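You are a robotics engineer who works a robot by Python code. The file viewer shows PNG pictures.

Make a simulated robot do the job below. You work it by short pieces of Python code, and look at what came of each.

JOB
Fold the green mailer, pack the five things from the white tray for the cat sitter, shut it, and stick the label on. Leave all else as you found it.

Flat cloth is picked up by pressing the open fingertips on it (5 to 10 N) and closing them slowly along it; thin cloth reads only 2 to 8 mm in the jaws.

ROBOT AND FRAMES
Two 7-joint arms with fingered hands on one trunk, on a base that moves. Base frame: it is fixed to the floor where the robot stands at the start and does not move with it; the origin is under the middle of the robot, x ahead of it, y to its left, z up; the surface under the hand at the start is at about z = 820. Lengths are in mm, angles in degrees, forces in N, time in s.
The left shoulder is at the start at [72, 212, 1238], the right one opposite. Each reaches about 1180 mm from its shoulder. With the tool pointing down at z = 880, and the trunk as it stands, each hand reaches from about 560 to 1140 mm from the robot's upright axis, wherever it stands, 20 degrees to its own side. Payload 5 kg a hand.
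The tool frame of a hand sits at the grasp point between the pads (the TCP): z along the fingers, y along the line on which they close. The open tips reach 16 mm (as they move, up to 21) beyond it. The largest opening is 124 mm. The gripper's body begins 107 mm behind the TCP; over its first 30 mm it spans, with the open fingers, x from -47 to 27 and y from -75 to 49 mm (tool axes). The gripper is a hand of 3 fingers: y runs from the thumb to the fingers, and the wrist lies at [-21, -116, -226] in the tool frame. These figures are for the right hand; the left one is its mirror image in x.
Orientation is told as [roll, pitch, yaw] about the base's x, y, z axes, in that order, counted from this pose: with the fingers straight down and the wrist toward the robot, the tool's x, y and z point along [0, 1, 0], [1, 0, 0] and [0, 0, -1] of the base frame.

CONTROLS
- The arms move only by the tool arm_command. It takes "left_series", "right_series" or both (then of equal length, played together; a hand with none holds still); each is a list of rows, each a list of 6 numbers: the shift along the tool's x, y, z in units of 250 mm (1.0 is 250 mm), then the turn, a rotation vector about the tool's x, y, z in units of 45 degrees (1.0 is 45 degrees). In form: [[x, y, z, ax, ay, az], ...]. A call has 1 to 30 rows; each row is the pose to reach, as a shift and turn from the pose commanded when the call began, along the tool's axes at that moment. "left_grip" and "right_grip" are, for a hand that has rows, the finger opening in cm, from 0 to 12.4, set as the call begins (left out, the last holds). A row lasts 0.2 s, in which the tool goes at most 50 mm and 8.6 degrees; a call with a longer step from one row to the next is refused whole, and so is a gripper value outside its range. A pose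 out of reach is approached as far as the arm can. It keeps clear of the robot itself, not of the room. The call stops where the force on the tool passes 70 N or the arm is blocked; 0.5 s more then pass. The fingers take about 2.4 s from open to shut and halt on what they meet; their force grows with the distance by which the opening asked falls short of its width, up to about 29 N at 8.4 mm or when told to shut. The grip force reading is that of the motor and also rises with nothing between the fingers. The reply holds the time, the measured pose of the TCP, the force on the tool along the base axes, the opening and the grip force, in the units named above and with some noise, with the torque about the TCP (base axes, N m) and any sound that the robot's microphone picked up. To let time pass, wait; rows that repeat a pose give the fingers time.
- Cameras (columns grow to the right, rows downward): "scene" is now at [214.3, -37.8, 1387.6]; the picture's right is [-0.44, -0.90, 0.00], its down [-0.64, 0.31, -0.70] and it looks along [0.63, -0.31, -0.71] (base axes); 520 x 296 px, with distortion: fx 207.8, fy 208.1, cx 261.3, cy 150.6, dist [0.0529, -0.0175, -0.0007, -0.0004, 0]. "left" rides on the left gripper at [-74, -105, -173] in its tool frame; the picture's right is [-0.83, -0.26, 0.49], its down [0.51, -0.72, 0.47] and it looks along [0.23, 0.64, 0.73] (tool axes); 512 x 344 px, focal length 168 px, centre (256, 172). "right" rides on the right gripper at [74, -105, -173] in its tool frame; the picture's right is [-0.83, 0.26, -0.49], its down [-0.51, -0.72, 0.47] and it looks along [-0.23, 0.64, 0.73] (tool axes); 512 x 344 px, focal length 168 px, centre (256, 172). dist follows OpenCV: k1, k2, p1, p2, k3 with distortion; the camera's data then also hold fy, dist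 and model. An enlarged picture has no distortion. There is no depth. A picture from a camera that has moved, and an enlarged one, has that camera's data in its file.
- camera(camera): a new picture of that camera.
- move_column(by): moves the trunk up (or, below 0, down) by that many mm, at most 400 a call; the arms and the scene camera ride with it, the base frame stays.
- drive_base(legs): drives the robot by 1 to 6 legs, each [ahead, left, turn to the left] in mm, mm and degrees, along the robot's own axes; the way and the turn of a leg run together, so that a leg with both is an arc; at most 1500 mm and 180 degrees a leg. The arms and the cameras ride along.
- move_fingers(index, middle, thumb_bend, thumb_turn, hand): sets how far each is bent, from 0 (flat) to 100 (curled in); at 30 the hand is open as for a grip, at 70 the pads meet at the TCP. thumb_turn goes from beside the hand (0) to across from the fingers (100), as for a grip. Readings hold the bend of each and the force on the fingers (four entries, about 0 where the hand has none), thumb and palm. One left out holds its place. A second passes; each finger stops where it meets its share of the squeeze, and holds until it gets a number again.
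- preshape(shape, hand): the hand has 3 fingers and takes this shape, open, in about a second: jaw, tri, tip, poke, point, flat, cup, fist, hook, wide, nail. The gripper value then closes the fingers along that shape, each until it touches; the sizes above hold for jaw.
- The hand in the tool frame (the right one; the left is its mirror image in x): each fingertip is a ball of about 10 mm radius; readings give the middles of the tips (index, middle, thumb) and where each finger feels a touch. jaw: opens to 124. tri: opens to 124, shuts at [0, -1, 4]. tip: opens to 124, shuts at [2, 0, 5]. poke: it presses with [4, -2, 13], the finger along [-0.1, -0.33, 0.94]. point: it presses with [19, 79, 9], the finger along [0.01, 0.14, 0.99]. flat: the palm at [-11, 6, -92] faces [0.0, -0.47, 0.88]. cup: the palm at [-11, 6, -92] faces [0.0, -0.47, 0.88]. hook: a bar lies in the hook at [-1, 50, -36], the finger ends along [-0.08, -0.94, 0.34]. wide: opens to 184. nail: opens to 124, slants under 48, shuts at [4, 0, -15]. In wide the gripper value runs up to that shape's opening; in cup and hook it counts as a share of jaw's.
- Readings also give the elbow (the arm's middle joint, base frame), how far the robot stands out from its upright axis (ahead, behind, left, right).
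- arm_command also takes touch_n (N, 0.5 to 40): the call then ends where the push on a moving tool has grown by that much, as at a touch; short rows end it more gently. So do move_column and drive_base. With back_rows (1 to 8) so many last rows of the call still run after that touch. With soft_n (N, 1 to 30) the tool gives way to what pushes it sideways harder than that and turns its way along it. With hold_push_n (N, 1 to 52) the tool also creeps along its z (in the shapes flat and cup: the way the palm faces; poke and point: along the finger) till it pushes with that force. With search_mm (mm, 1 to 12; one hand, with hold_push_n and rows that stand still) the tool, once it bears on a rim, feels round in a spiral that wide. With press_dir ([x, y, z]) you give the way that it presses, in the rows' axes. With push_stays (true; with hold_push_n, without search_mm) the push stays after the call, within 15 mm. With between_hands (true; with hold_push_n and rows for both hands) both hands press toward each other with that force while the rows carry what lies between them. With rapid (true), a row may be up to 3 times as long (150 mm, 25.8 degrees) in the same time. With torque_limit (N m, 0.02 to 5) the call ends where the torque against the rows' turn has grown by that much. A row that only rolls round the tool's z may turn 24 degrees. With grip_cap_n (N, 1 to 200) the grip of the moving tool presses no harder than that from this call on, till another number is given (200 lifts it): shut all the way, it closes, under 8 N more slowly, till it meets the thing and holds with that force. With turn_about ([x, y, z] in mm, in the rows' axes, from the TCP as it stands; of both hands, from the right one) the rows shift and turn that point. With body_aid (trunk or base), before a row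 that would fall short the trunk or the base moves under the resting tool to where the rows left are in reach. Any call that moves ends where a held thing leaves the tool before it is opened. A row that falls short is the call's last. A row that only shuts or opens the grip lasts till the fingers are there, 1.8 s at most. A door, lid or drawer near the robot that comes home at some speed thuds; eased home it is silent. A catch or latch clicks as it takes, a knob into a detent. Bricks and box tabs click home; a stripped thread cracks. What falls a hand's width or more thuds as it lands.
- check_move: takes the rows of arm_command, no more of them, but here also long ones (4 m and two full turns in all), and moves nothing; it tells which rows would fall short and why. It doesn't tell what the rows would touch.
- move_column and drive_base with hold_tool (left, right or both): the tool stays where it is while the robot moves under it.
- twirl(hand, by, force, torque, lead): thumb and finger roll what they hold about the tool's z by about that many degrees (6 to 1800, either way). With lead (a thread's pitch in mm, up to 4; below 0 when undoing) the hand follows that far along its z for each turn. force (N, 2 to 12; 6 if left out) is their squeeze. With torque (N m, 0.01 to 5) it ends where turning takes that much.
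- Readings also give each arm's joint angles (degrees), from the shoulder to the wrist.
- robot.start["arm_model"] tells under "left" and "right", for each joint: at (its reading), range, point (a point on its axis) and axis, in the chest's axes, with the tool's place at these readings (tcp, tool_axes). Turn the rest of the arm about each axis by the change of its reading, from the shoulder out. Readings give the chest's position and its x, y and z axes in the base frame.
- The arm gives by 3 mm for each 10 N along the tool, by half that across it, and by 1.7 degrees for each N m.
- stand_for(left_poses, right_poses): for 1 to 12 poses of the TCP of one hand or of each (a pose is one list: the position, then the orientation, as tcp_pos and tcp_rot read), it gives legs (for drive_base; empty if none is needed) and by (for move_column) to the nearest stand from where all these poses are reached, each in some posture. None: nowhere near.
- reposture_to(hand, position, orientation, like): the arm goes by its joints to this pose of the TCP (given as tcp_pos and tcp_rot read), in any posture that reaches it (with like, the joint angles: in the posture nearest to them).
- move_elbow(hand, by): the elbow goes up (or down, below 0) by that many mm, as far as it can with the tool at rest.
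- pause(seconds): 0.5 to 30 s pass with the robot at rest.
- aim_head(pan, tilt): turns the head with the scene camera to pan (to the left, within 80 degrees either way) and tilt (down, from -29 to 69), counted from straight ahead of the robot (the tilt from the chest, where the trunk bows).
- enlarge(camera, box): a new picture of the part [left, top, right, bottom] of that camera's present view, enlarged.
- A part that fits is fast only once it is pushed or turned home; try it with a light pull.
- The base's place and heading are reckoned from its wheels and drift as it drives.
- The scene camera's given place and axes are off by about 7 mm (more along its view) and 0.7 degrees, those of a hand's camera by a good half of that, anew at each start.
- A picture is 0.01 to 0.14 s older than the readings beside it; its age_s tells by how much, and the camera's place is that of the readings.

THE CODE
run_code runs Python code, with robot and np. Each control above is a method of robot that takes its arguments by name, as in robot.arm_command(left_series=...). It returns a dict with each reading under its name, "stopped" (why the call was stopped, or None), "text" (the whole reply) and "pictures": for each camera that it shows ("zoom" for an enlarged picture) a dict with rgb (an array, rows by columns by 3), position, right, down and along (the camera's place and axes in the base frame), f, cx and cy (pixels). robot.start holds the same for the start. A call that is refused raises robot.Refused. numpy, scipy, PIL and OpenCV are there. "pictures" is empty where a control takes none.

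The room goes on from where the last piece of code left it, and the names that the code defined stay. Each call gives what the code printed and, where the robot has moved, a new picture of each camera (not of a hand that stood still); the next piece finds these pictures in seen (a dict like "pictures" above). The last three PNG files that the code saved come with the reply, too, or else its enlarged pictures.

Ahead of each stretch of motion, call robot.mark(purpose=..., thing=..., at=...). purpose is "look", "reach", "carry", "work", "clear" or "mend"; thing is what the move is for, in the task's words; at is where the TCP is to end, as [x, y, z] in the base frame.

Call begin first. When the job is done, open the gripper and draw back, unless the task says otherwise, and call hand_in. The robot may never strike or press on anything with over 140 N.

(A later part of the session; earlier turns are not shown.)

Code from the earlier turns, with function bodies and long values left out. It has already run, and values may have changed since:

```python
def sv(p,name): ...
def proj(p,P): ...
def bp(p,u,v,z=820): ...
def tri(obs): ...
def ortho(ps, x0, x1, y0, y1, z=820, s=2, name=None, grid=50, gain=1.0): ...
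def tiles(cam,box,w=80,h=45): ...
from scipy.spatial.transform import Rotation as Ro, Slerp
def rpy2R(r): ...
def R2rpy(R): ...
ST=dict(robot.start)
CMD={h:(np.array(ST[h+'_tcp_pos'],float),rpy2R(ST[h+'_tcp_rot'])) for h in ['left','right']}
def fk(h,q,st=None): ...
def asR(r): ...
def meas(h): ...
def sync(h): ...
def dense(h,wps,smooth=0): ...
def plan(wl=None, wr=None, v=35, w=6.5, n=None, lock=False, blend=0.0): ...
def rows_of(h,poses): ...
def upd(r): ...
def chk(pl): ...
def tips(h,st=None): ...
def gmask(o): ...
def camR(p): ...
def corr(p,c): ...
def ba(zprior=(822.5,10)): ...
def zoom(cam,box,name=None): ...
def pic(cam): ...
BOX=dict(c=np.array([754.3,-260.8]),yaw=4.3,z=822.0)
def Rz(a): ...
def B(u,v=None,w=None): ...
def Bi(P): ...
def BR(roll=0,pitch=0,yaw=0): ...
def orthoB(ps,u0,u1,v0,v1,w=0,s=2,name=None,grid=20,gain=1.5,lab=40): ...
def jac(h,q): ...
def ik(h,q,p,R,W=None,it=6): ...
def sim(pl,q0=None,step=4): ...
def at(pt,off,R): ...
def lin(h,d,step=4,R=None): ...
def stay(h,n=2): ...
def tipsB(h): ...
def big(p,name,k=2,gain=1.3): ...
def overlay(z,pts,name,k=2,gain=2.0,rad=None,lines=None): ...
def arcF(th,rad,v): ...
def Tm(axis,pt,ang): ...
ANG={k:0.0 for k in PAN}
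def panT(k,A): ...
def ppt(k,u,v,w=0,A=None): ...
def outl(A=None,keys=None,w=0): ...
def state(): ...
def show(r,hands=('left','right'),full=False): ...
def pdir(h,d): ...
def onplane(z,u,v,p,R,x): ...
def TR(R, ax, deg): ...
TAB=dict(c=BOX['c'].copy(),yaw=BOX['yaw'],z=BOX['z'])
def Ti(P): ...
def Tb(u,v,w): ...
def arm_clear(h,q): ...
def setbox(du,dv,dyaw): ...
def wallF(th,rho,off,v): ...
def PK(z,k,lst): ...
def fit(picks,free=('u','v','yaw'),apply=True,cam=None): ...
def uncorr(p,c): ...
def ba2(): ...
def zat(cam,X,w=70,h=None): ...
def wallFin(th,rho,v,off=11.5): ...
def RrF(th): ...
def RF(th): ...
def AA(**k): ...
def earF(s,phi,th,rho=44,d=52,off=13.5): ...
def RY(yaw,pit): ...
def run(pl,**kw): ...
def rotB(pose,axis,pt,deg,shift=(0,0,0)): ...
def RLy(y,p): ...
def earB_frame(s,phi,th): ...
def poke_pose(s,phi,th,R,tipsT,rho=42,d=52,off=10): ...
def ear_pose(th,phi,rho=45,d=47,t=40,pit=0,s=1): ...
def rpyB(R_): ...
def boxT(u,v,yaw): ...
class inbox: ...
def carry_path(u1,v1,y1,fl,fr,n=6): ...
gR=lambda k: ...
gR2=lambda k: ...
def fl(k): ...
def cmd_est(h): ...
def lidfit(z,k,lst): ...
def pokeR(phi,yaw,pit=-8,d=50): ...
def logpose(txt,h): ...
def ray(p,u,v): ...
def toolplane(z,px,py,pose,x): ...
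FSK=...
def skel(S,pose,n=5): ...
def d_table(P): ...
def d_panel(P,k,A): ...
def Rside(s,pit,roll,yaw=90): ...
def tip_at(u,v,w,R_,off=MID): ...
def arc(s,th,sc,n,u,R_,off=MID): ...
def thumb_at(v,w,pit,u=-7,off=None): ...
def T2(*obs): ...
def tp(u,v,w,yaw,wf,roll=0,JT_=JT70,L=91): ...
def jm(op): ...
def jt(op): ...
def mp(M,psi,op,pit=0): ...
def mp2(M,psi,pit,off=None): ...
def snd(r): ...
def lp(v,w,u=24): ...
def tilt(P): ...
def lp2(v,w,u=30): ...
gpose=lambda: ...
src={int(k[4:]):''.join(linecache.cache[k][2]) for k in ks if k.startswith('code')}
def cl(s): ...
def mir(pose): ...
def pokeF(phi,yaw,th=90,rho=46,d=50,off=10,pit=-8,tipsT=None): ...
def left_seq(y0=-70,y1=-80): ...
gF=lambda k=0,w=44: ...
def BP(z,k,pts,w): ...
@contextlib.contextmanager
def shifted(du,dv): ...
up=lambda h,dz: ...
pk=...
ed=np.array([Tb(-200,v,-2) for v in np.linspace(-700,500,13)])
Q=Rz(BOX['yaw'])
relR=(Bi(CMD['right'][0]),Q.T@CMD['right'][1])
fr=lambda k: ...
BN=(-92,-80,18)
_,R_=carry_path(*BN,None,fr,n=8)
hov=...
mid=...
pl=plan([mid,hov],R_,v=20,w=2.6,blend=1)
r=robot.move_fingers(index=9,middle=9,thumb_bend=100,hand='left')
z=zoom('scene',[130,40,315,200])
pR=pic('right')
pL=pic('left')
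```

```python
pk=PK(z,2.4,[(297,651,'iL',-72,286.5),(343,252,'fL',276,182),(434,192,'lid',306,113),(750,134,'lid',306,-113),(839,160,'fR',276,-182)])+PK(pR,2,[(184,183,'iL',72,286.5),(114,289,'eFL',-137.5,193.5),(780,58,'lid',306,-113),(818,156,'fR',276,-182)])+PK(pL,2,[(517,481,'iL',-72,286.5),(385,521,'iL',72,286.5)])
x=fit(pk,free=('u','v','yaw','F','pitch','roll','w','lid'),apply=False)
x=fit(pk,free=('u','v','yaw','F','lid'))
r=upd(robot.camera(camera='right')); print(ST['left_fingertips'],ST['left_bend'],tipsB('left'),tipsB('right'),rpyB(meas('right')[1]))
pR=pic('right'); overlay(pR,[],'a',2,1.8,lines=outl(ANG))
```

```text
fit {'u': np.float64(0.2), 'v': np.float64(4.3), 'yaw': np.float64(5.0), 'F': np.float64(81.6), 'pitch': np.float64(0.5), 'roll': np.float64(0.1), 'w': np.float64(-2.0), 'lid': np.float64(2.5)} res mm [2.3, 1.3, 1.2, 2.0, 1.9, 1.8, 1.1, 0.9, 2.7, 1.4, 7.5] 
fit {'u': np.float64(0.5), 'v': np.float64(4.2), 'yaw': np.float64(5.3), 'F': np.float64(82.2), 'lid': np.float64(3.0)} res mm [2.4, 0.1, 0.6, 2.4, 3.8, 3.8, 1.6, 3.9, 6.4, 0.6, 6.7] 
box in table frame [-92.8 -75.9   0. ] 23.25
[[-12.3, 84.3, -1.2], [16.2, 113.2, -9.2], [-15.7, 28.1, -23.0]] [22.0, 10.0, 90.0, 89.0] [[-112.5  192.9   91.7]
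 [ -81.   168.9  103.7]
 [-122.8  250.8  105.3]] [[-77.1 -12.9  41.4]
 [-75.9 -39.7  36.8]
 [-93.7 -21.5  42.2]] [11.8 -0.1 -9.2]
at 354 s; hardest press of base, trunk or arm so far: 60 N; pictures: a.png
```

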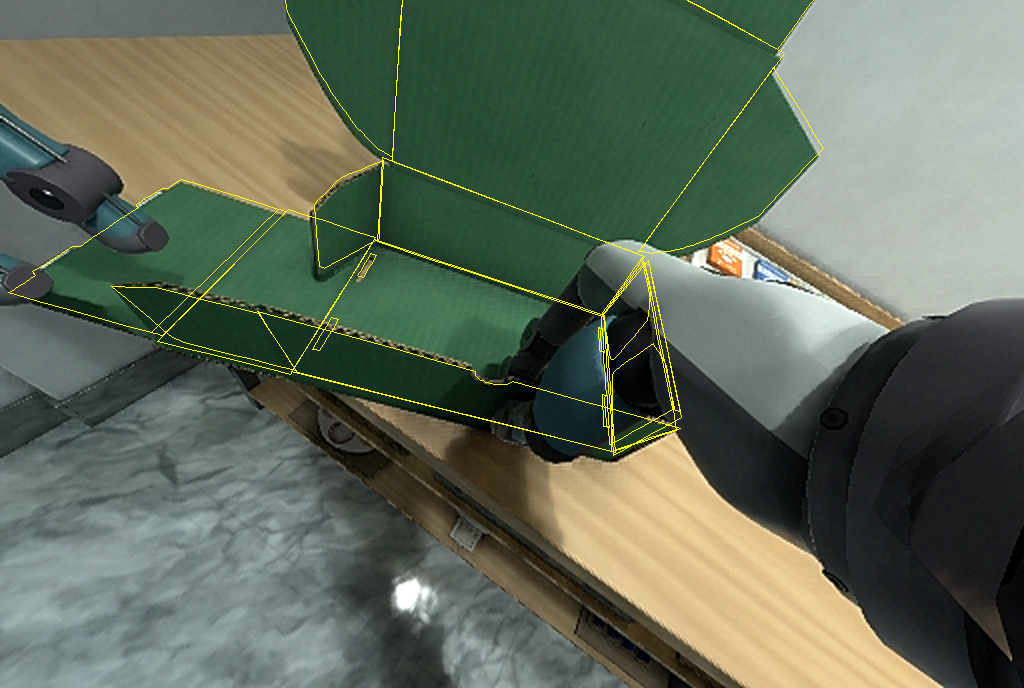

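```python
sync('right'); p0,Rr=CMD['right']; du=Rz(BOX['yaw'])@np.array([1.,0,0])
rows=[(p0+np.array([0,0,-2.]),Rr),(p0+np.array([0,0,-4.]),Rr),(p0+np.array([0,0,-4.]),Rr)]+[(p0+np.array([0,0,-4.])+du*k,Rr) for k in (1.5,3,4.5,6,6)]
robot.mark(purpose='work',thing='hold the mailer down by its front wall',at=[float(x) for x in rows[-1][0]])
r=run({'right':rows},right_grip=0,grip_cap_n=30,hold_push_n=20,press_dir=pdir('right',[0,0,-1]),push_stays=True); state()
print(ST['left_bend'],tipsB('right'))
pR=pic('right'); overlay(pR,[],'a',2,1.8,lines=outl(AA(F=89)))
z=zoom('scene',[160,100,320,200]); overlay(z,[],'b',2.4,1.5,lines=outl(AA(F=89)))
```

```text
R B [-77.5, -23.5, 41.9] r [12.0, -0.4, -9.1] F [-4.3, -2.4, 18.1] w 0.0 gf 28.9 ff [18.2, 9.0, 0.1, 0.0, 33.9, 0.1]
  > right_touch: [[8.5, -3.7, 4.3], [-16.2, 0.5, 4.6], [1.0, -5.7, 3.6]]
left B [-111.6  276.9   79. ] rot [  0.1  -8.2 -83.5] F [0.5, -0.5, 0.0] T [-0.04, 0.02, -0.02] ff [0.1, 0.0, 0.1, 0.0, 0.0, 0.0] tips [[-14.5, 108.1, -18.0], [15.8, 114.3, -10.4], [-4.3, 27.5, -19.5]] q [58.5, 92.4, -51.1, 125.1, 111.5, -34.4, -44.6]
right B [-77.5 -23.5  41.9] rot [12.  -0.4 -9.1] F [-4.3, -2.4, 18.1] T [-0.02, 0.12, 0.01] ff [18.2, 9.0, 0.1, 0.0, 33.9, 0.1] tips [[9.9, 2.3, 4.8], [-14.6, 7.7, 3.5], [-0.1, -13.5, 3.1]] q [65.0, 21.6, -49.2, 114.1, 27.4, -84.3, 48.8]
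[7.0, 9.0, 100.0, 85.0] [[-73.5 -13.3  39.3]
 [-71.9 -38.1  35.5]
 [-90.7 -20.9  38.8]]
at 357 s; hardest press of base, trunk or arm so far: 60 N; pictures: scene, right, left, a.png, b.png
```

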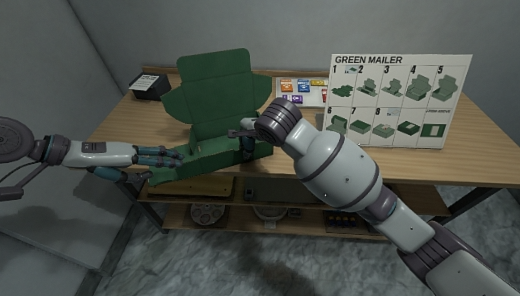

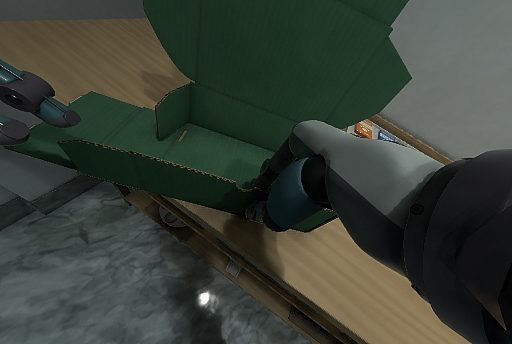

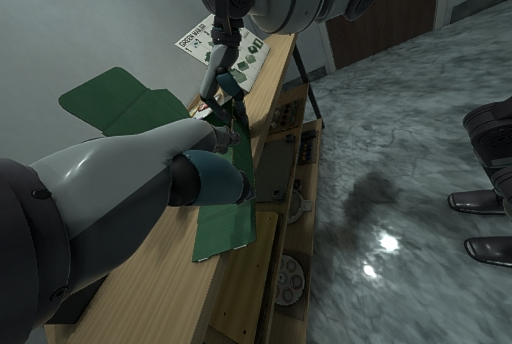

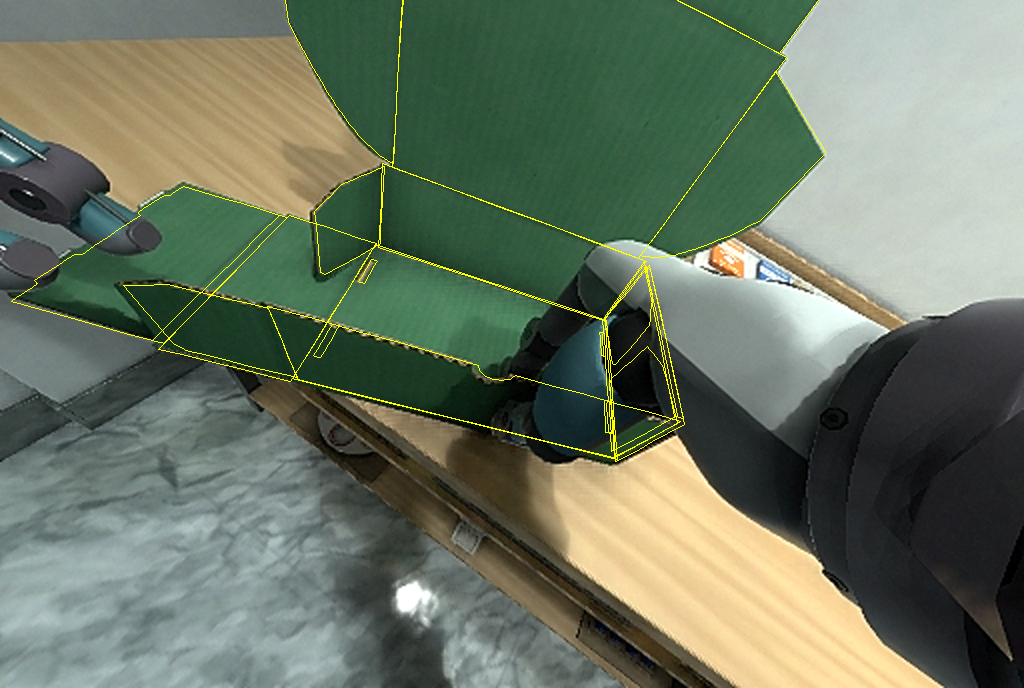

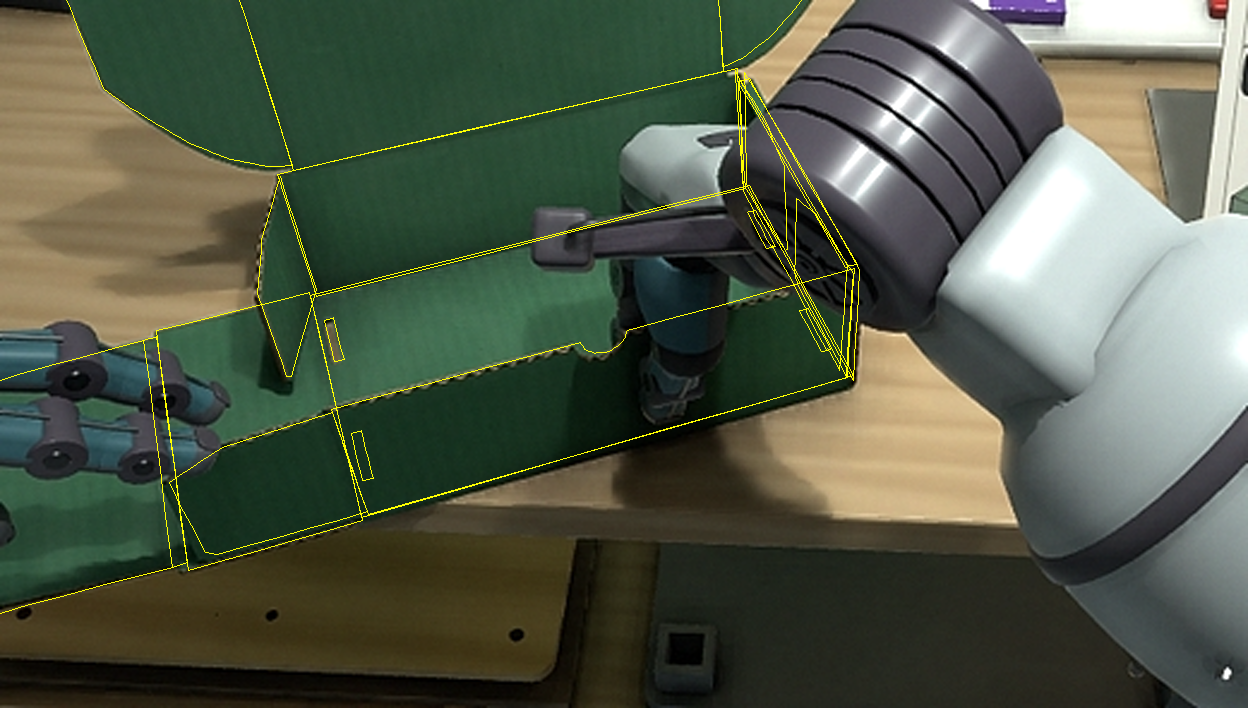

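```python
ANG['F']=89; FTL=np.array(ST['left_fingertips'],float); sync('left')
pk_=lambda ph:pokeF(ph,np.interp(ph,[0,146],[-83,-86]),th=89,rho=46,d=50)
pre=pk_(-10)
pa=plan([(0.5*(pre[0]+CMD['left'][0])+Rz(BOX['yaw'])@np.array([-13,0,2.]),pre[1]),pre],None,v=17,w=6,blend=1)
pl={'left':pa['left']+[pk_(ph) for ph in np.linspace(0,145,13)]}; sim(pl)
for p_,R_ in pl['left']: print([Bi(p_+R_@t).round(0).tolist() for t in FTL])
camR=meas('right')[0]+meas('right')[1]@np.array([74,-105,-173.]); print(Bi(camR))
robot.mark(purpose='work',thing='fold in the left front ear',at=[float(x) for x in pl['left'][-1][0]])
r=run(pl,goon=True); state(); print(tipsB('left'))
z=zoom('scene',[160,100,320,200]); overlay(z,[],'b',2.4,1.5,lines=outl(AA(eFL=143)))
pR=pic('right'); overlay(pR,[],'a',2,1.8,lines=outl(AA(eFL=143)))
```

```text
left n 18 q [ 64.  73. -53. 112. 100. -43. -41.] elbow [-630.  457.  300.] wrist [-256.  232.  224.] {'table': 156, 'wall': 90, 'card': 638} err 0.3
[[-122.0, 171.0, 100.0], [-91.0, 167.0, 94.0], [-121.0, 251.0, 90.0]]
[[-128.0, 170.0, 88.0], [-97.0, 166.0, 82.0], [-128.0, 251.0, 78.0]]
[[-131.0, 169.0, 75.0], [-100.0, 166.0, 69.0], [-130.0, 250.0, 66.0]]
[[-130.0, 168.0, 62.0], [-99.0, 165.0, 55.0], [-129.0, 249.0, 52.0]]
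[[-127.0, 167.0, 48.0], [-96.0, 164.0, 41.0], [-127.0, 248.0, 38.0]]
[[-120.0, 173.0, 48.0], [-89.0, 169.0, 41.0], [-119.0, 253.0, 38.0]]
[[-109.0, 177.0, 48.0], [-78.0, 174.0, 41.0], [-108.0, 258.0, 38.0]]
[[-96.0, 179.0, 48.0], [-65.0, 175.0, 42.0], [-95.0, 260.0, 39.0]]
[[-83.0, 178.0, 48.0], [-53.0, 174.0, 42.0], [-82.0, 258.0, 39.0]]
[[-71.0, 173.0, 49.0], [-40.0, 169.0, 42.0], [-69.0, 254.0, 39.0]]
[[-60.0, 165.0, 49.0], [-29.0, 161.0, 42.0], [-58.0, 246.0, 39.0]]
[[-51.0, 155.0, 49.0], [-20.0, 151.0, 42.0], [-48.0, 236.0, 39.0]]
[[-45.0, 142.0, 49.0], [-14.0, 138.0, 43.0], [-42.0, 223.0, 39.0]]
[[-42.0, 129.0, 49.0], [-11.0, 124.0, 43.0], [-39.0, 209.0, 39.0]]
[[-41.0, 120.0, 49.0], [-11.0, 116.0, 43.0], [-38.0, 201.0, 39.0]]
[[-42.0, 112.0, 49.0], [-11.0, 107.0, 43.0], [-38.0, 193.0, 39.0]]
[[-43.0, 104.0, 49.0], [-12.0, 99.0, 43.0], [-39.0, 184.0, 39.0]]
[[-46.0, 95.0, 49.0], [-16.0, 90.0, 42.0], [-42.0, 176.0, 39.0]]
[-176.68945853   29.15730367  225.76746902]
L B [-35.8, 201.7, 15.5] r [0.1, -8.0, -85.7] F [0.9, 0.3, 1.4] w 70.4 gf 0.7 ff [0.7, 0.1, 0.0, 0.0, 0.0, 0.0]
  > left_touch: [[-22.2, 122.9, -21.5], -, -]
  > right_touch: [[9.6, -4.2, 4.1], [-16.0, -0.2, 3.3], [0.8, -6.1, 4.5]]
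left B [-35.8 201.7  15.5] rot [  0.1  -8.  -85.7] F [0.9, 0.3, 1.4] T [-0.05, -0.02, 0.08] ff [0.7, 0.1, 0.0, 0.0, 0.0, 0.0] tips [[-15.8, 112.2, -22.5], [14.8, 116.0, -10.1], [-3.8, 28.5, -15.8]] q [64.4, 73.3, -53.9, 111.3, 100.3, -43.0, -41.5]
right B [-76.3 -22.3  42.7] rot [12.  -0.4 -9.1] F [-4.7, -2.4, 19.9] T [0.0, 0.1, 0.01] ff [19.4, 9.2, 0.1, 0.0, 33.2, 0.1] tips [[9.7, 2.5, 4.9], [-14.7, 5.5, 4.6], [-0.1, -13.5, 3.1]] q [64.7, 21.7, -49.3, 113.9, 27.3, -83.8, 48.8]
[[-43.4  92.8  53.4]
 [-12.5  89.7  41.7]
 [-37.6 175.5  35.1]]
Traceback (most recent call last):
  File "code187", line 10, in <module>
    z=zoom('scene',[160,100,320,200]); overlay(z,[],'b',2.4,1.5,lines=outl(AA(eFL=143)))
  File "code16", line 32, in zoom
    p=corr(robot.enlarge(camera=cam,box=[int(b) for b in box])['pictures']['zoom'],CAL[cam]); p['cam']=cam
  File "code16", line 3, in corr
    R=camR(p); U,_,Vt=np.linalg.svd(R); R=U@Vt
TypeError: 'numpy.ndarray' object is not callable
at 361 s; hardest press of base, trunk or arm so far: 60 N; pictures: scene, left, 615_zoom.png
```

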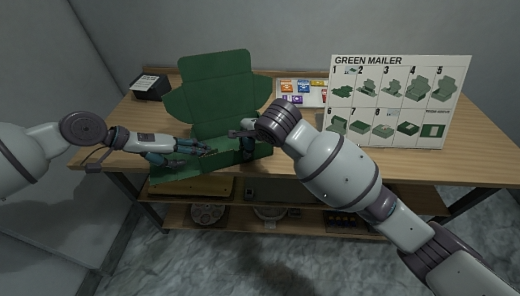

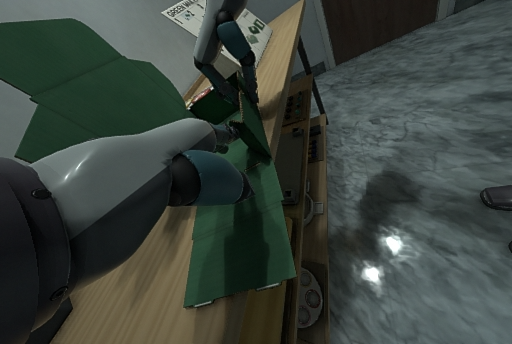

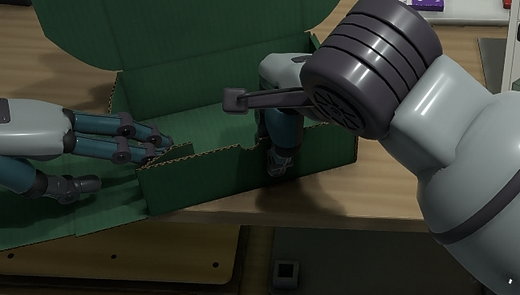

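```python
import ast
def restore(name):
    for i in sorted(src,reverse=True):
        try: t=ast.parse(src[i])
        except: continue
        for nd in t.body:
            if isinstance(nd,ast.FunctionDef) and nd.name==name:
                exec(ast.get_source_segment(src[i],nd),globals()); print('restored',name,i); return
restore('camR')
z=zoom('scene',[140,100,300,200]); overlay(z,[],'b',2.4,1.5,lines=outl(AA(eFL=143)))
pR=pic('right'); overlay(pR,[],'a',2,1.8,lines=outl(AA(eFL=143)))
print(FSK)
FTL=np.array(ST['left_fingertips'],float)
FSL={k:[np.array(p_,float)*[-1,1,1] for p_ in v] for k,v in FSK.items()}
```

```text
restored camR 16
{'mid': [(-13, 43, -103), (-15, 82, -57), (-16, 101, -27), (np.float64(-17.0), np.float64(111.7), np.float64(-6.5))], 'idx': [(12, 37, -93), (12, 70, -51), (12, 90, -29), (12.4, 106.5, -16.5)], 'thb': [(0, -47, -104), (0, -25, -39), (-1, 2, -19), (-2, 29.7, -16)]}
at 361 s; hardest press of base, trunk or arm so far: 60 N; pictures: b.png, a.png
```

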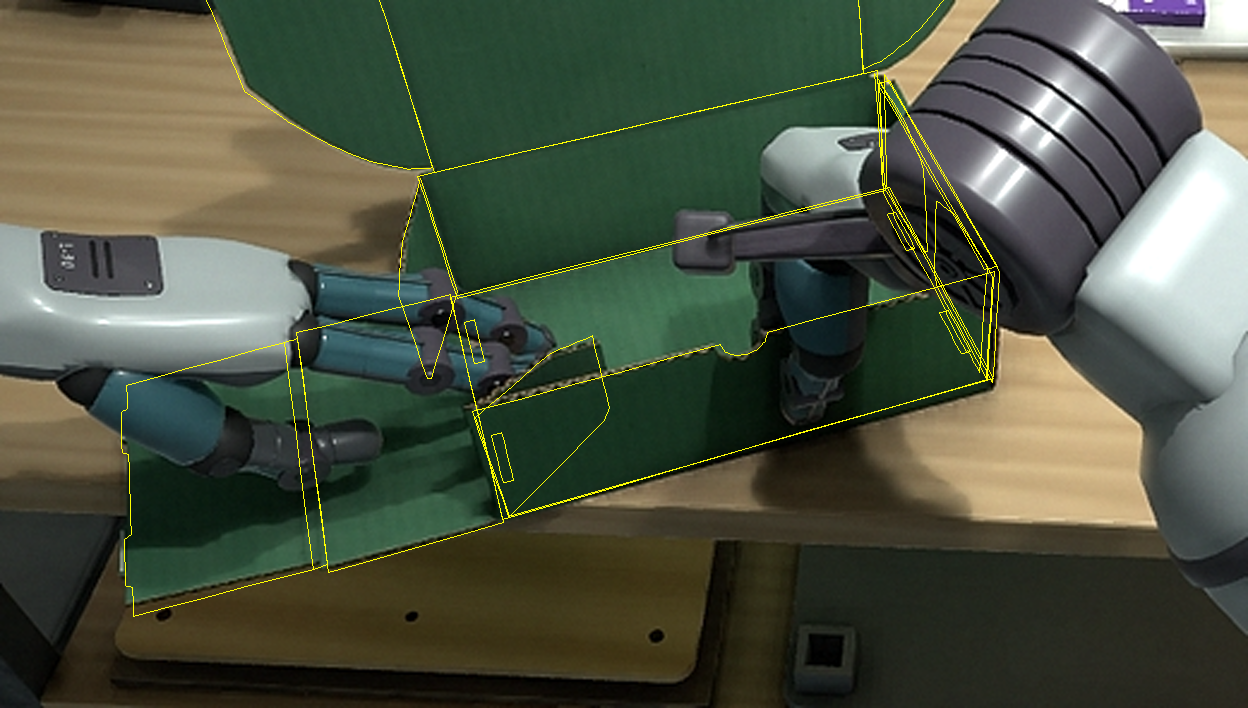

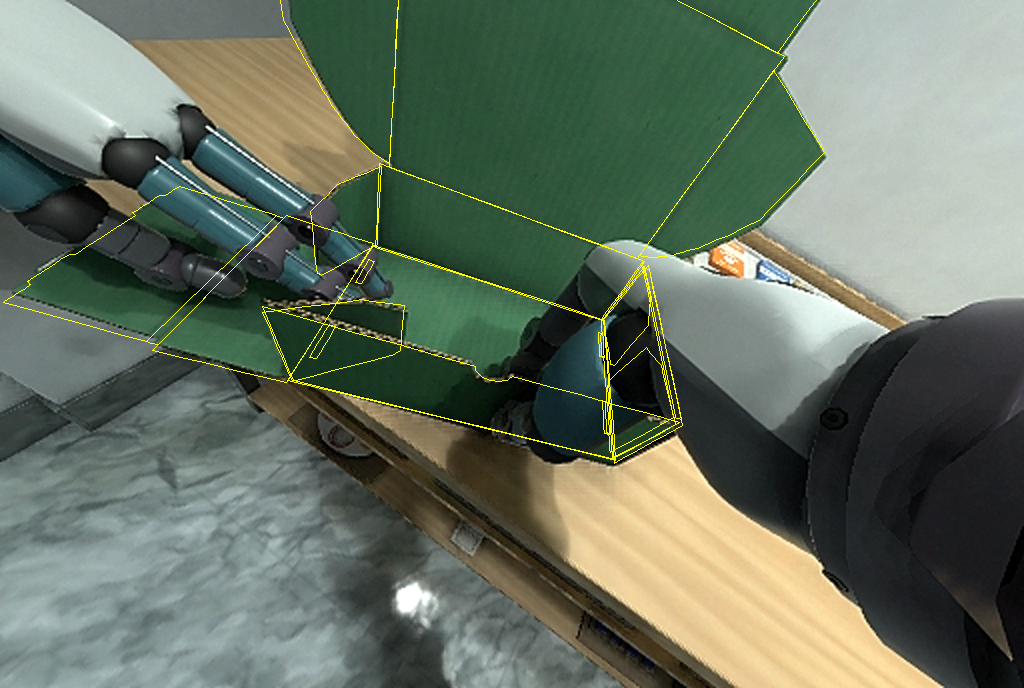

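```python
sync('left'); ANG['eFL']=70
Rin=Rside(-1,-12,10,96)
wA=[mir(x) for x in [tip_at(-14,-125,44,RY(86,-8)),tip_at(-24,-190,46,RY(87,-8)),tip_at(-32,-262,42,Rside(-1,-10,4,90)),tip_at(-48,-317,17,Rside(-1,-12,9,95)),tip_at(-53,-314,-10,Rin),tip_at(-53,-293,-30,Rin),tip_at(-53,-270,-41,Rin)]]
plA=plan(wA,None,v=20,w=5,blend=0); q_=sim(plA)
for pose in plA['left'][-10:]:
    S=skel(FSL,pose); print(Bi(pose[0]+pose[1]@FTL[1]).round(0),Bi(pose[0]+pose[1]@FTL[0]).round(0),{k:(int(d_table(v)),int(d_panel(v,'iL',ANG))) for k,v in S.items()})
wB=[mir(x) for x in [arc(-1,10,144,31,-53,Rin),arc(-1,22,143,23,-47,Rside(-1,-14,10,96)),arc(-1,38,141,15,-20,Rside(-1,-17,6,94)),arc(-1,55,138,11.5,8,Rside(-1,-20,2,90))]]
q_=sim({'left':wB},q0=q_)
for pose,th in zip(wB,(10,22,38,55)):
    S=skel(FSL,pose); print(th,Bi(pose[0]+pose[1]@FTL[1]).round(0),Bi(pose[0]+pose[1]@FTL[0]).round(0),{k:(int(d_table(v)),float(round(d_panel(v,'iL',AA(oL=th)),1))) for k,v in S.items()})
```

```text
left n 16 q [  51.   87.  -60.  103.  142.  -36. -105.] elbow [-706.  486.  378.] wrist [-351.  397.  129.] {'table': 122, 'wall': 89, 'card': 659} err 0.0
[-31. 225.  48.] [-62. 230.  59.] {'mid': (46, 43), 'idx': (66, 51), 'thb': (70, 45)}
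[-33. 245.  47.] [-64. 250.  57.] {'mid': (48, 42), 'idx': (71, 50), 'thb': (76, 55)}
[-36. 264.  44.] [-67. 270.  53.] {'mid': (50, 39), 'idx': (76, 46), 'thb': (82, 68)}
[-41. 281.  36.] [-73. 288.  44.] {'mid': (52, 31), 'idx': (81, 37), 'thb': (87, 81)}
[-47. 299.  28.] [-78. 307.  35.] {'mid': (58, 26), 'idx': (88, 35), 'thb': (94, 96)}
[-52. 313.  18.] [-83. 322.  25.] {'mid': (64, 30), 'idx': (95, 41), 'thb': (101, 110)}
[-55. 311.  -2.] [-87. 321.   5.] {'mid': (64, 25), 'idx': (96, 35), 'thb': (102, 108)}
[-56. 300. -17.] [-88. 309. -11.] {'mid': (61, 21), 'idx': (92, 28), 'thb': (98, 100)}
[-56. 285. -29.] [-88. 294. -23.] {'mid': (55, 17), 'idx': (86, 28), 'thb': (92, 90)}
[-56. 267. -37.] [-88. 276. -31.] {'mid': (48, 11), 'idx': (79, 27), 'thb': (85, 79)}
left n 4 q [ 59.  86. -52. 103. 143. -45. -85.] elbow [-692.  484.  376.] wrist [-284.  388.  233.] {'table': 146, 'wall': 89, 'card': 792} err 0.0
10 [-56. 268.  -3.] [-88. 277.   3.] {'mid': (48, 10.3), 'idx': (79, 25.1), 'thb': (85, 79.2)}
22 [-50. 262.  35.] [-81. 272.  41.] {'mid': (52, 10.4), 'idx': (80, 22.2), 'thb': (80, 80.9)}
38 [-23. 241.  78.] [-54. 251.  86.] {'mid': (76, 10.8), 'idx': (89, 15.9), 'thb': (76, 82.4)}
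55 [  6. 210. 110.] [-25. 218. 119.] {'mid': (107, 10.1), 'idx': (113, 13.2), 'thb': (84, 87.2)}
at 361 s; hardest press of base, trunk or arm so far: 60 N; pictures: none, as the robot has not moved
```

```python
wA=[mir(x) for x in [tip_at(-14,-125,44,RY(86,-8)),tip_at(-22,-190,46,RY(87,-8)),tip_at(-28,-262,42,Rside(-1,-10,4,90)),tip_at(-40,-316,17,Rside(-1,-12,9,95)),tip_at(-43,-314,-10,Rin),tip_at(-43,-294,-31,Rin),tip_at(-43,-272,-41,Rin)]]
plA=plan(wA,None,v=20,w=5,blend=0)
wB=[mir(x) for x in [arc(-1,10,144,31,-43,Rin),arc(-1,22,143,23,-38,Rside(-1,-14,10,96)),arc(-1,38,141,15,-16,Rside(-1,-17,6,94)),arc(-1,55,138,11.5,8,Rside(-1,-20,2,90))]]
c0=CMD['left']; CMD['left']=plA['left'][-1]; plB=plan(wB,None,v=13,w=4,blend=1); CMD['left']=c0
pl={'left':plA['left']+plB['left']}; print(len(pl['left']))
dm=min(d_table(v) for pose in pl['left'] for v in skel(FSL,pose).values()); print(dm)
if dm>20:
    robot.mark(purpose='work',thing='raise the left side wall',at=[float(x) for x in wB[-1][0]])
    r=run(pl,goon=True); state(); print(tipsB('left'))
    A_=AA(oL=55,eBL=80,eFL=80)
    z=zoom('scene',[140,100,300,200]); overlay(z,[],'b',2.4,1.5,lines=outl(A_))
    pR=pic('right'); overlay(pR,[],'a',2,1.8,lines=outl(A_))
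```

```text
29
38.20749555597282
L B [-9.0, 315.1, 60.3] r [1.8, -19.7, -91.1] F [-1.2, 0.6, -0.9] w 75.5 gf 1.4 ff [0.0, 1.8, 0.0, 0.1, 0.1, 0.1]
  > left_touch: [-, [9.6, 122.8, -2.9], -]
  > right_touch: [[8.9, -3.2, 4.3], [-17.2, -0.5, 3.2], [0.1, -6.1, 2.6]]
left B [ -9.  315.1  60.3] rot [  1.8 -19.7 -91.1] F [-1.2, 0.6, -0.9] T [0.0, 0.01, 0.0] ff [0.0, 1.8, 0.0, 0.1, 0.1, 0.1] tips [[-18.9, 117.4, -27.5], [15.2, 114.2, -8.8], [-3.8, 28.5, -15.8]] q [55.6, 85.1, -47.9, 103.0, 141.6, -45.7, -84.4]
right B [-73.7 -23.4  43. ] rot [12.  -0.5 -9.2] F [-0.2, 0.1, 19.8] T [0.02, 0.04, -0.09] ff [22.3, 9.1, 0.0, 0.0, 30.6, 0.2] tips [[9.7, 2.5, 4.9], [-14.7, 5.5, 4.6], [-0.1, -13.5, 3.1]] q [64.7, 21.6, -49.2, 113.8, 27.0, -83.6, 48.9]
[[-30.6 214.  125.2]
 [  4.  210.5 107.5]
 [-13.7 293.7  84.7]]
at 369 s; hardest press of base, trunk or arm so far: 60 N; pictures: scene, left, b.png, a.png
```

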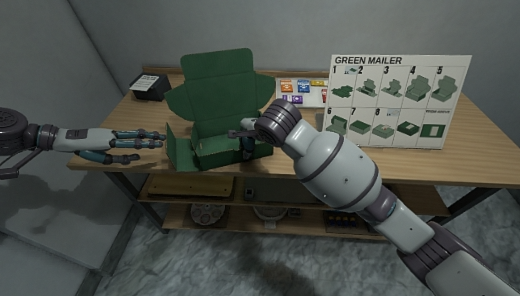

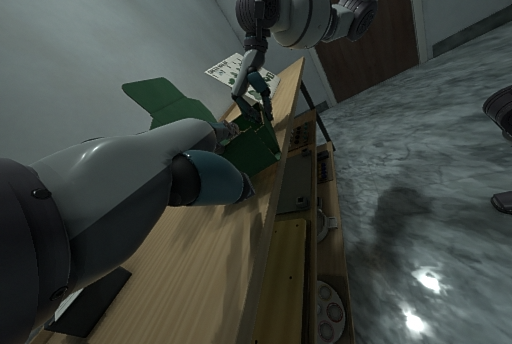

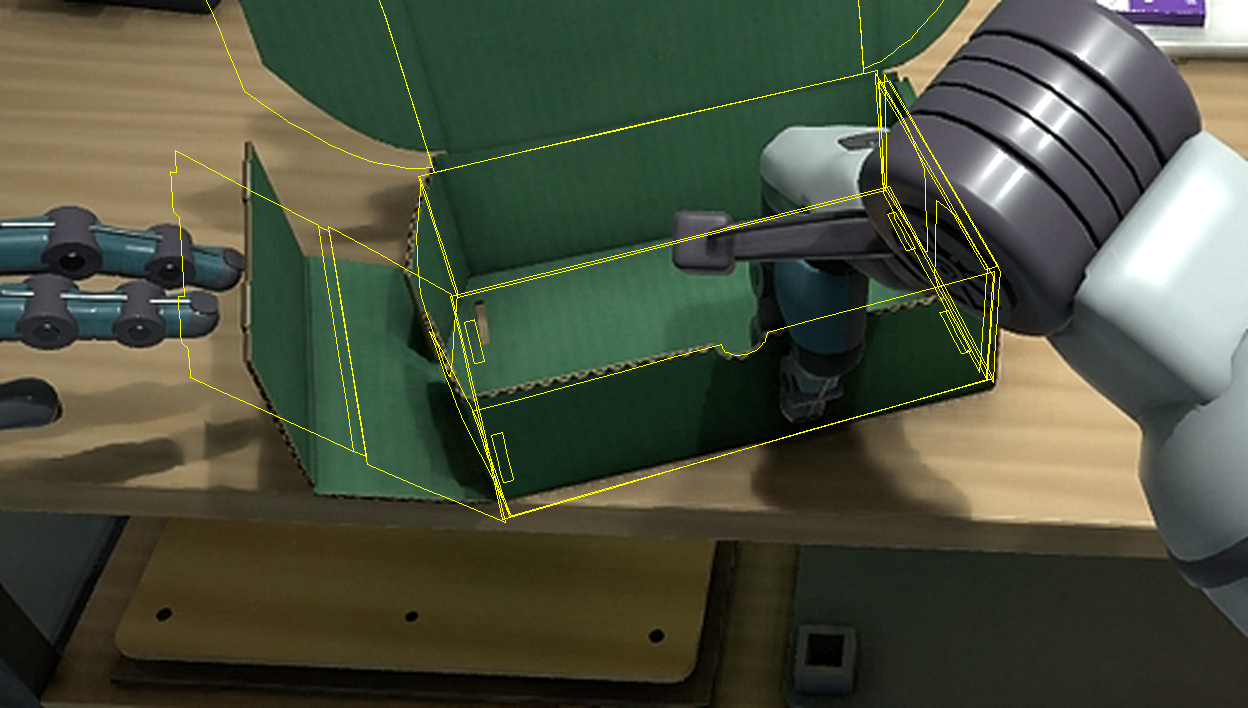

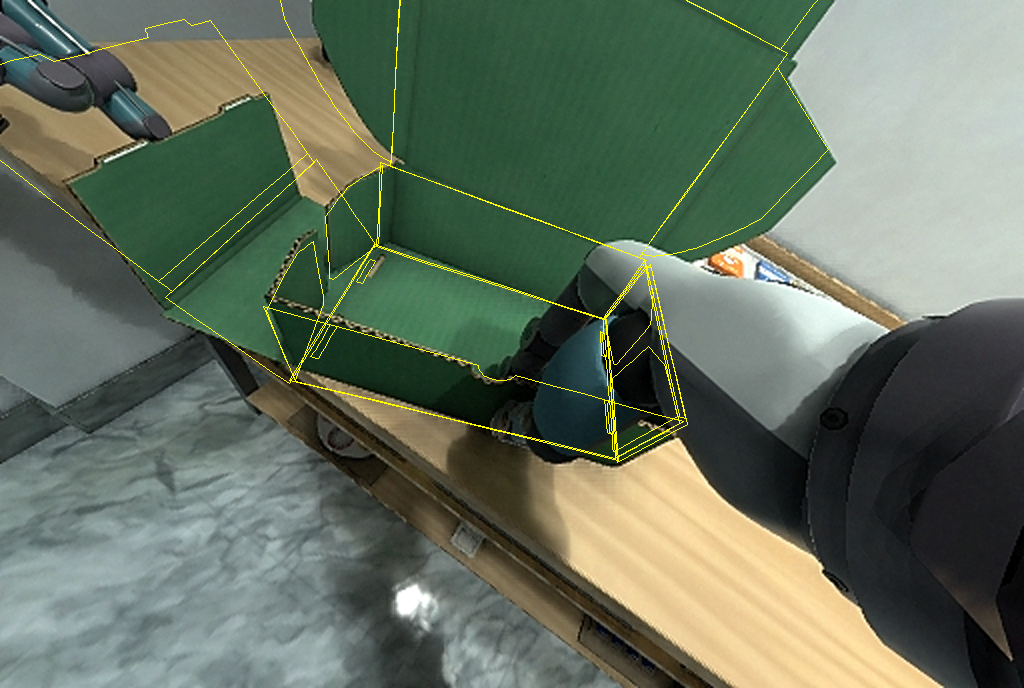

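```python
ANG.update(oL=32,sL=25,iL=25,eFL=72,eBL=75)
pk=PK(z,2.4,[(249,143,'iL',72,286.5),(247,363,'iL',-72,286.5),(314,493,'oL',-79,203),(309,255,'oL',79,203),(480,302,'base',56,117.5),(487,345,'base',25,117.5),(468,399,'F',-155.5,121),(432,155,'Bk',155.5,121),(262,63,'fL',222,182)])+PK(pR,2,[(269,95,'iL',72,286.5),(67,182,'iL',-72,286.5),(301,196,'oL',79,203),(166,315,'oL',-79,203),(313,232,'eFL',-137.5,193.5),(326,211,'eBL',137.5,193.5),(268,300,'F',-155.5,121),(835,160,'fR',276,-182)])
x=fit(pk,free=('u','v','yaw','F','Bk','oL','sL','iL','eFL','eBL','roll','lid'),apply=False)
x=fit(pk,free=('u','v','yaw','F','Bk','oL','sL','iL','eFL','eBL','lid'))
print(tipsB('left'),tipsB('right'))
KL=['base','Bk','eBL','eFL','iL','oL','F']
z4=zoom('right',[60,70,220,200]); overlay(z4,[],'a',2,2.2,lines=outl(ANG,keys=KL))
z3=zoom('left',[190,90,300,190]); overlay(z3,[],'c',2,2.4,lines=outl(ANG,keys=KL))
z2=zoom('scene',[160,115,230,180]); overlay(z2,[],'b',2,2.0,lines=outl(ANG,keys=KL))
```

```text
fit {'u': np.float64(3.1), 'v': np.float64(-3.8), 'yaw': np.float64(-3.4), 'F': np.float64(85.3), 'Bk': np.float64(86.2), 'oL': np.float64(14.6), 'sL': np.float64(49.2), 'iL': np.float64(24.9), 'eFL': np.float64(75.4), 'eBL': np.float64(72.5), 'roll': np.float64(0.5), 'lid': np.float64(-6.2)} res mm [12.0, 11.0, 11.3, 12.6, 0.6, 0.2, 1.4, 3.9, 1.4, 7.9, 2.6, 6.2, 4.6, 2.1, 0.7, 1.3, 1.1] 
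fit {'u': np.float64(3.4), 'v': np.float64(-4.0), 'yaw': np.float64(-3.5), 'F': np.float64(85.4), 'Bk': np.float64(85.9), 'oL': np.float64(15.5), 'sL': np.float64(72.3), 'iL': np.float64(-0.8), 'eFL': np.float64(75.3), 'eBL': np.float64(72.2), 'lid': np.float64(-6.3)} res mm [11.4, 10.4, 11.0, 12.2, 0.9, 0.2, 1.6, 4.0, 1.2, 8.5, 3.4, 6.7, 3.7, 1.7, 0.8, 1.3, 3.3] 
box in table frame [-88.1 -78.2   0. ] 19.74
[[-47.3 215.5 125.2]
 [-12.6 214.1 107.5]
 [-35.3 296.   84.7]] [[-72.2 -13.9  40.2]
 [-71.5 -38.   35.5]
 [-89.1 -22.2  39.8]]
at 369 s; hardest press of base, trunk or arm so far: 60 N; pictures: a.png, c.png, b.png
```

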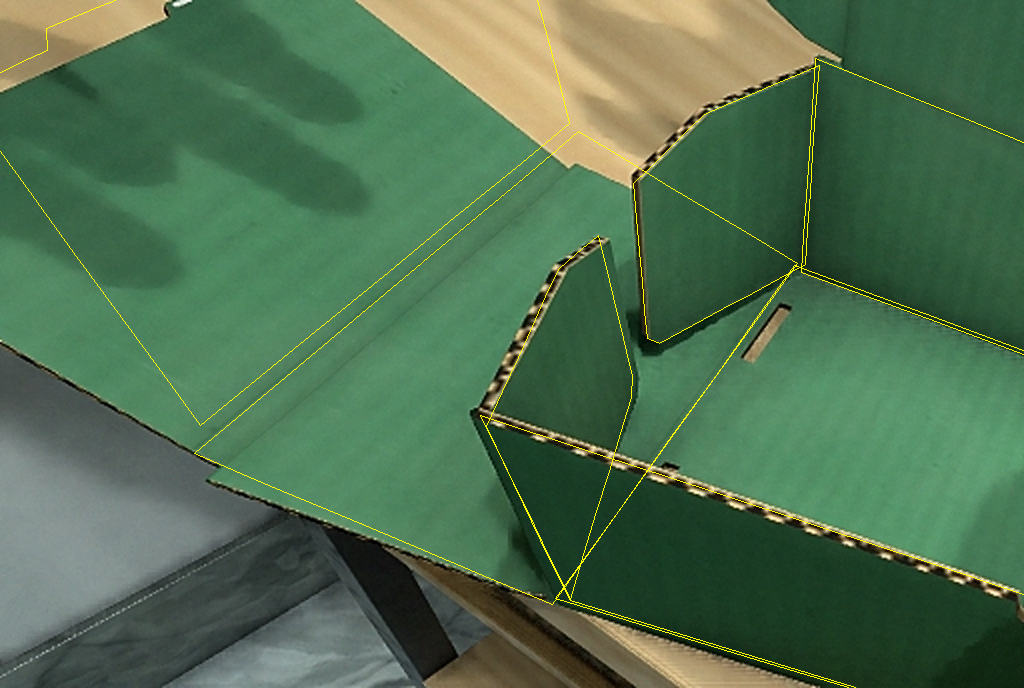

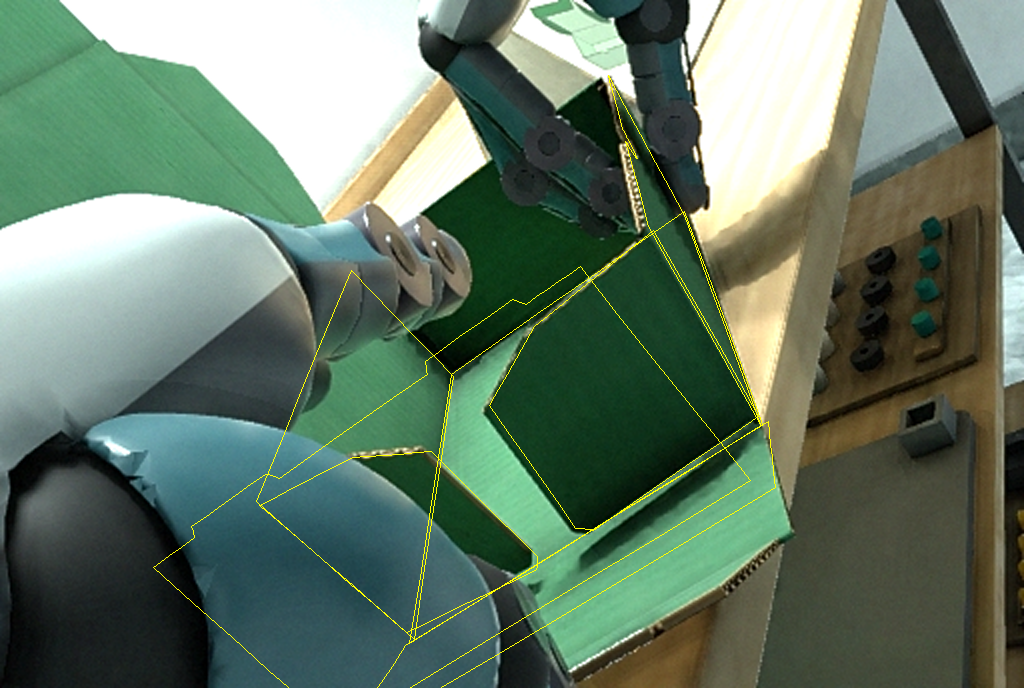

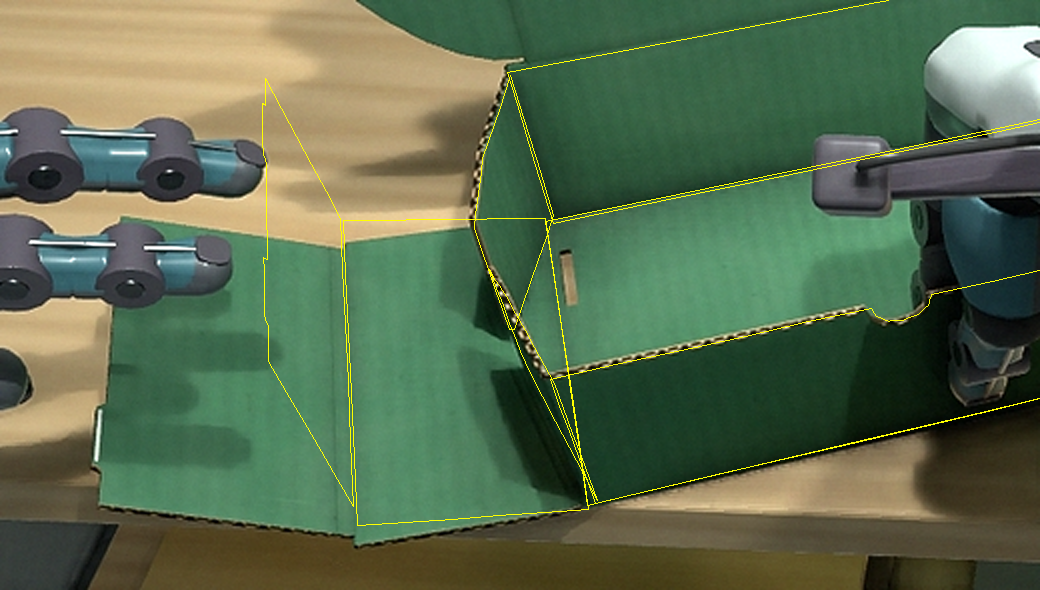

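```python
ANG.update(oL=3,sL=15,iL=15,Bk=84,lid=2)
pk=PK(z2,2,[(122,217,'iL',72,286.5),(99,506,'iL',-72,286.5),(356,546,'oL',-79,203),(343,243,'oL',79,203),(565,251,'base',56,117.5),(572,305,'base',25,117.5),(548,376,'F',-155.5,121),(508,68,'Bk',155.5,121),(473,220,'eBL',137.5,193.5)])+PK(z4,2,[(575,165,'oL',79,203),(208,481,'oL',-79,203),(603,239,'eFL',-137.5,193.5),(636,177,'eBL',137.5,193.5),(786,306,'base',56,117.5),(747,360,'base',25,117.5),(481,412,'F',-155.5,121),(818,61,'Bk',155.5,121)])+PK(z3,2,[(487,409,'eFL',-137.5,193.5),(793,535,'oL',-79,203),(428,451,'eBL',137.5,193.5)])
x=fit(pk,free=('u','v','yaw','F','Bk','oL','iL','eFL','eBL'))
# what the outer wall stood at when it jammed (scene picture only)
sv_=dict(ANG); ANG.update(oL=25,sL=25,iL=25)
fit(PK(z,2.4,[(249,143,'iL',72,286.5),(247,363,'iL',-72,286.5),(314,493,'oL',-79,203),(309,255,'oL',79,203)]),free=('oL','iL'),apply=False)
fit(PK(pR,2,[(269,95,'iL',72,286.5),(67,182,'iL',-72,286.5),(301,196,'oL',79,203),(166,315,'oL',-79,203)]),free=('oL','iL'),apply=False)
ANG.update(sv_)
sync('left'); FTL=np.array(ST['left_fingertips'],float); print(FTL,tipsB('left'))
def pokeE(front,phi,yaw,pit=6,rho=46,d=52,off=10):
    R_=RY(yaw,pit); n='eFL' if front else 'eBL'; T=panT(n,AA(**{n:phi})); Rb=Rz(-BOX['yaw'])@R_; q=(FTL[:2]@Rb.T)@T[:3,:3]
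    i=0 if front else 1
    o=np.array([(-77-rho) if front else (77+rho),121+d,0.])-q[i]; o[2]=-off-2-q[:,2].max()
    return (B(T[:3,:3]@o+T[:3,3]),R_)
for fr_ in (True,False):
    for ph in (60,75,90,110,130,150,168):
        p_,R_=pokeE(fr_,ph,-90 if fr_ else -88,d=np.interp(ph,[75,130],[38,52]),rho=48 if fr_ else 42); S=skel(FSL,(p_,R_))
        print(fr_,ph,[Bi(p_+R_@t).round(0).tolist() for t in FTL],int(d_panel(S['thb'],'iL',ANG)),[int(d_panel(np.r_[S['mid'],S['idx']],k,ANG)) for k in ('eBL' if fr_ else 'eFL','F','Bk','fL')])
```

```text
fit {'u': np.float64(-0.3), 'v': np.float64(0.8), 'yaw': np.float64(-0.4), 'F': np.float64(86.1), 'Bk': np.float64(84.8), 'oL': np.float64(5.5), 'iL': np.float64(11.8), 'eFL': np.float64(76.2), 'eBL': np.float64(73.0)} res mm [0.7, 0.5, 1.0, 1.1, 0.5, 0.5, 0.9, 1.0, 1.2, 1.5, 0.2, 1.1, 0.2, 0.9, 0.9, 1.0, 1.7, 0.2, 2.1, 1.1] 
box in table frame [-88.7 -77.5   0. ] 19.36
fit {'oL': np.float64(26.7), 'iL': np.float64(38.3)} res mm [0.7, 0.5, 1.8, 0.4] 
fit {'oL': np.float64(10.8), 'iL': np.float64(50.8)} res mm [0.3, 1.7, 4.2, 2.6] 
[[-18.9 117.4 -27.5]
 [ 15.2 114.2  -8.8]
 [ -3.8  28.5 -15.8]] [[-48.4 214.4 125.2]
 [-13.6 213.2 107.5]
 [-36.9 295.   84.7]]
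True 60 [[-59.0, 160.0, 48.0], [-25.0, 165.0, 30.0], [-44.0, 250.0, 46.0]] 0 [41, 57, 111, 108]
True 75 [[-47.0, 145.0, 49.0], [-13.0, 150.0, 31.0], [-32.0, 234.0, 47.0]] 8 [23, 52, 95, 96]
True 90 [[-39.0, 132.0, 50.0], [-4.0, 137.0, 31.0], [-23.0, 222.0, 47.0]] 15 [12, 51, 83, 87]
True 110 [[-33.0, 115.0, 50.0], [2.0, 120.0, 32.0], [-17.0, 205.0, 48.0]] 25 [11, 53, 75, 81]
True 130 [[-33.0, 96.0, 50.0], [1.0, 101.0, 32.0], [-18.0, 186.0, 48.0]] 35 [19, 51, 76, 82]
True 150 [[-45.0, 81.0, 49.0], [-11.0, 87.0, 31.0], [-30.0, 171.0, 47.0]] 42 [34, 40, 87, 94]
True 168 [[-59.0, 72.0, 48.0], [-25.0, 78.0, 30.0], [-44.0, 162.0, 46.0]] 46 [50, 26, 101, 108]
False 60 [[31.0, 163.0, 61.0], [65.0, 170.0, 42.0], [43.0, 253.0, 58.0]] 10 [59, 128, 52, 19]
False 75 [[17.0, 150.0, 62.0], [51.0, 156.0, 44.0], [29.0, 240.0, 59.0]] 16 [40, 110, 46, 32]
False 90 [[5.0, 132.0, 63.0], [39.0, 138.0, 45.0], [17.0, 222.0, 61.0]] 26 [22, 93, 43, 44]
False 110 [[-1.0, 109.0, 63.0], [33.0, 115.0, 45.0], [11.0, 199.0, 61.0]] 39 [16, 84, 44, 50]
False 130 [[0.0, 90.0, 63.0], [34.0, 96.0, 45.0], [12.0, 180.0, 61.0]] 49 [19, 85, 44, 49]
False 150 [[12.0, 75.0, 62.0], [45.0, 81.0, 44.0], [23.0, 165.0, 60.0]] 56 [34, 97, 32, 39]
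False 168 [[25.0, 66.0, 61.0], [59.0, 72.0, 43.0], [37.0, 156.0, 59.0]] 60 [50, 110, 18, 27]
at 369 s; hardest press of base, trunk or arm so far: 60 N; pictures: none, as the robot has not moved
```

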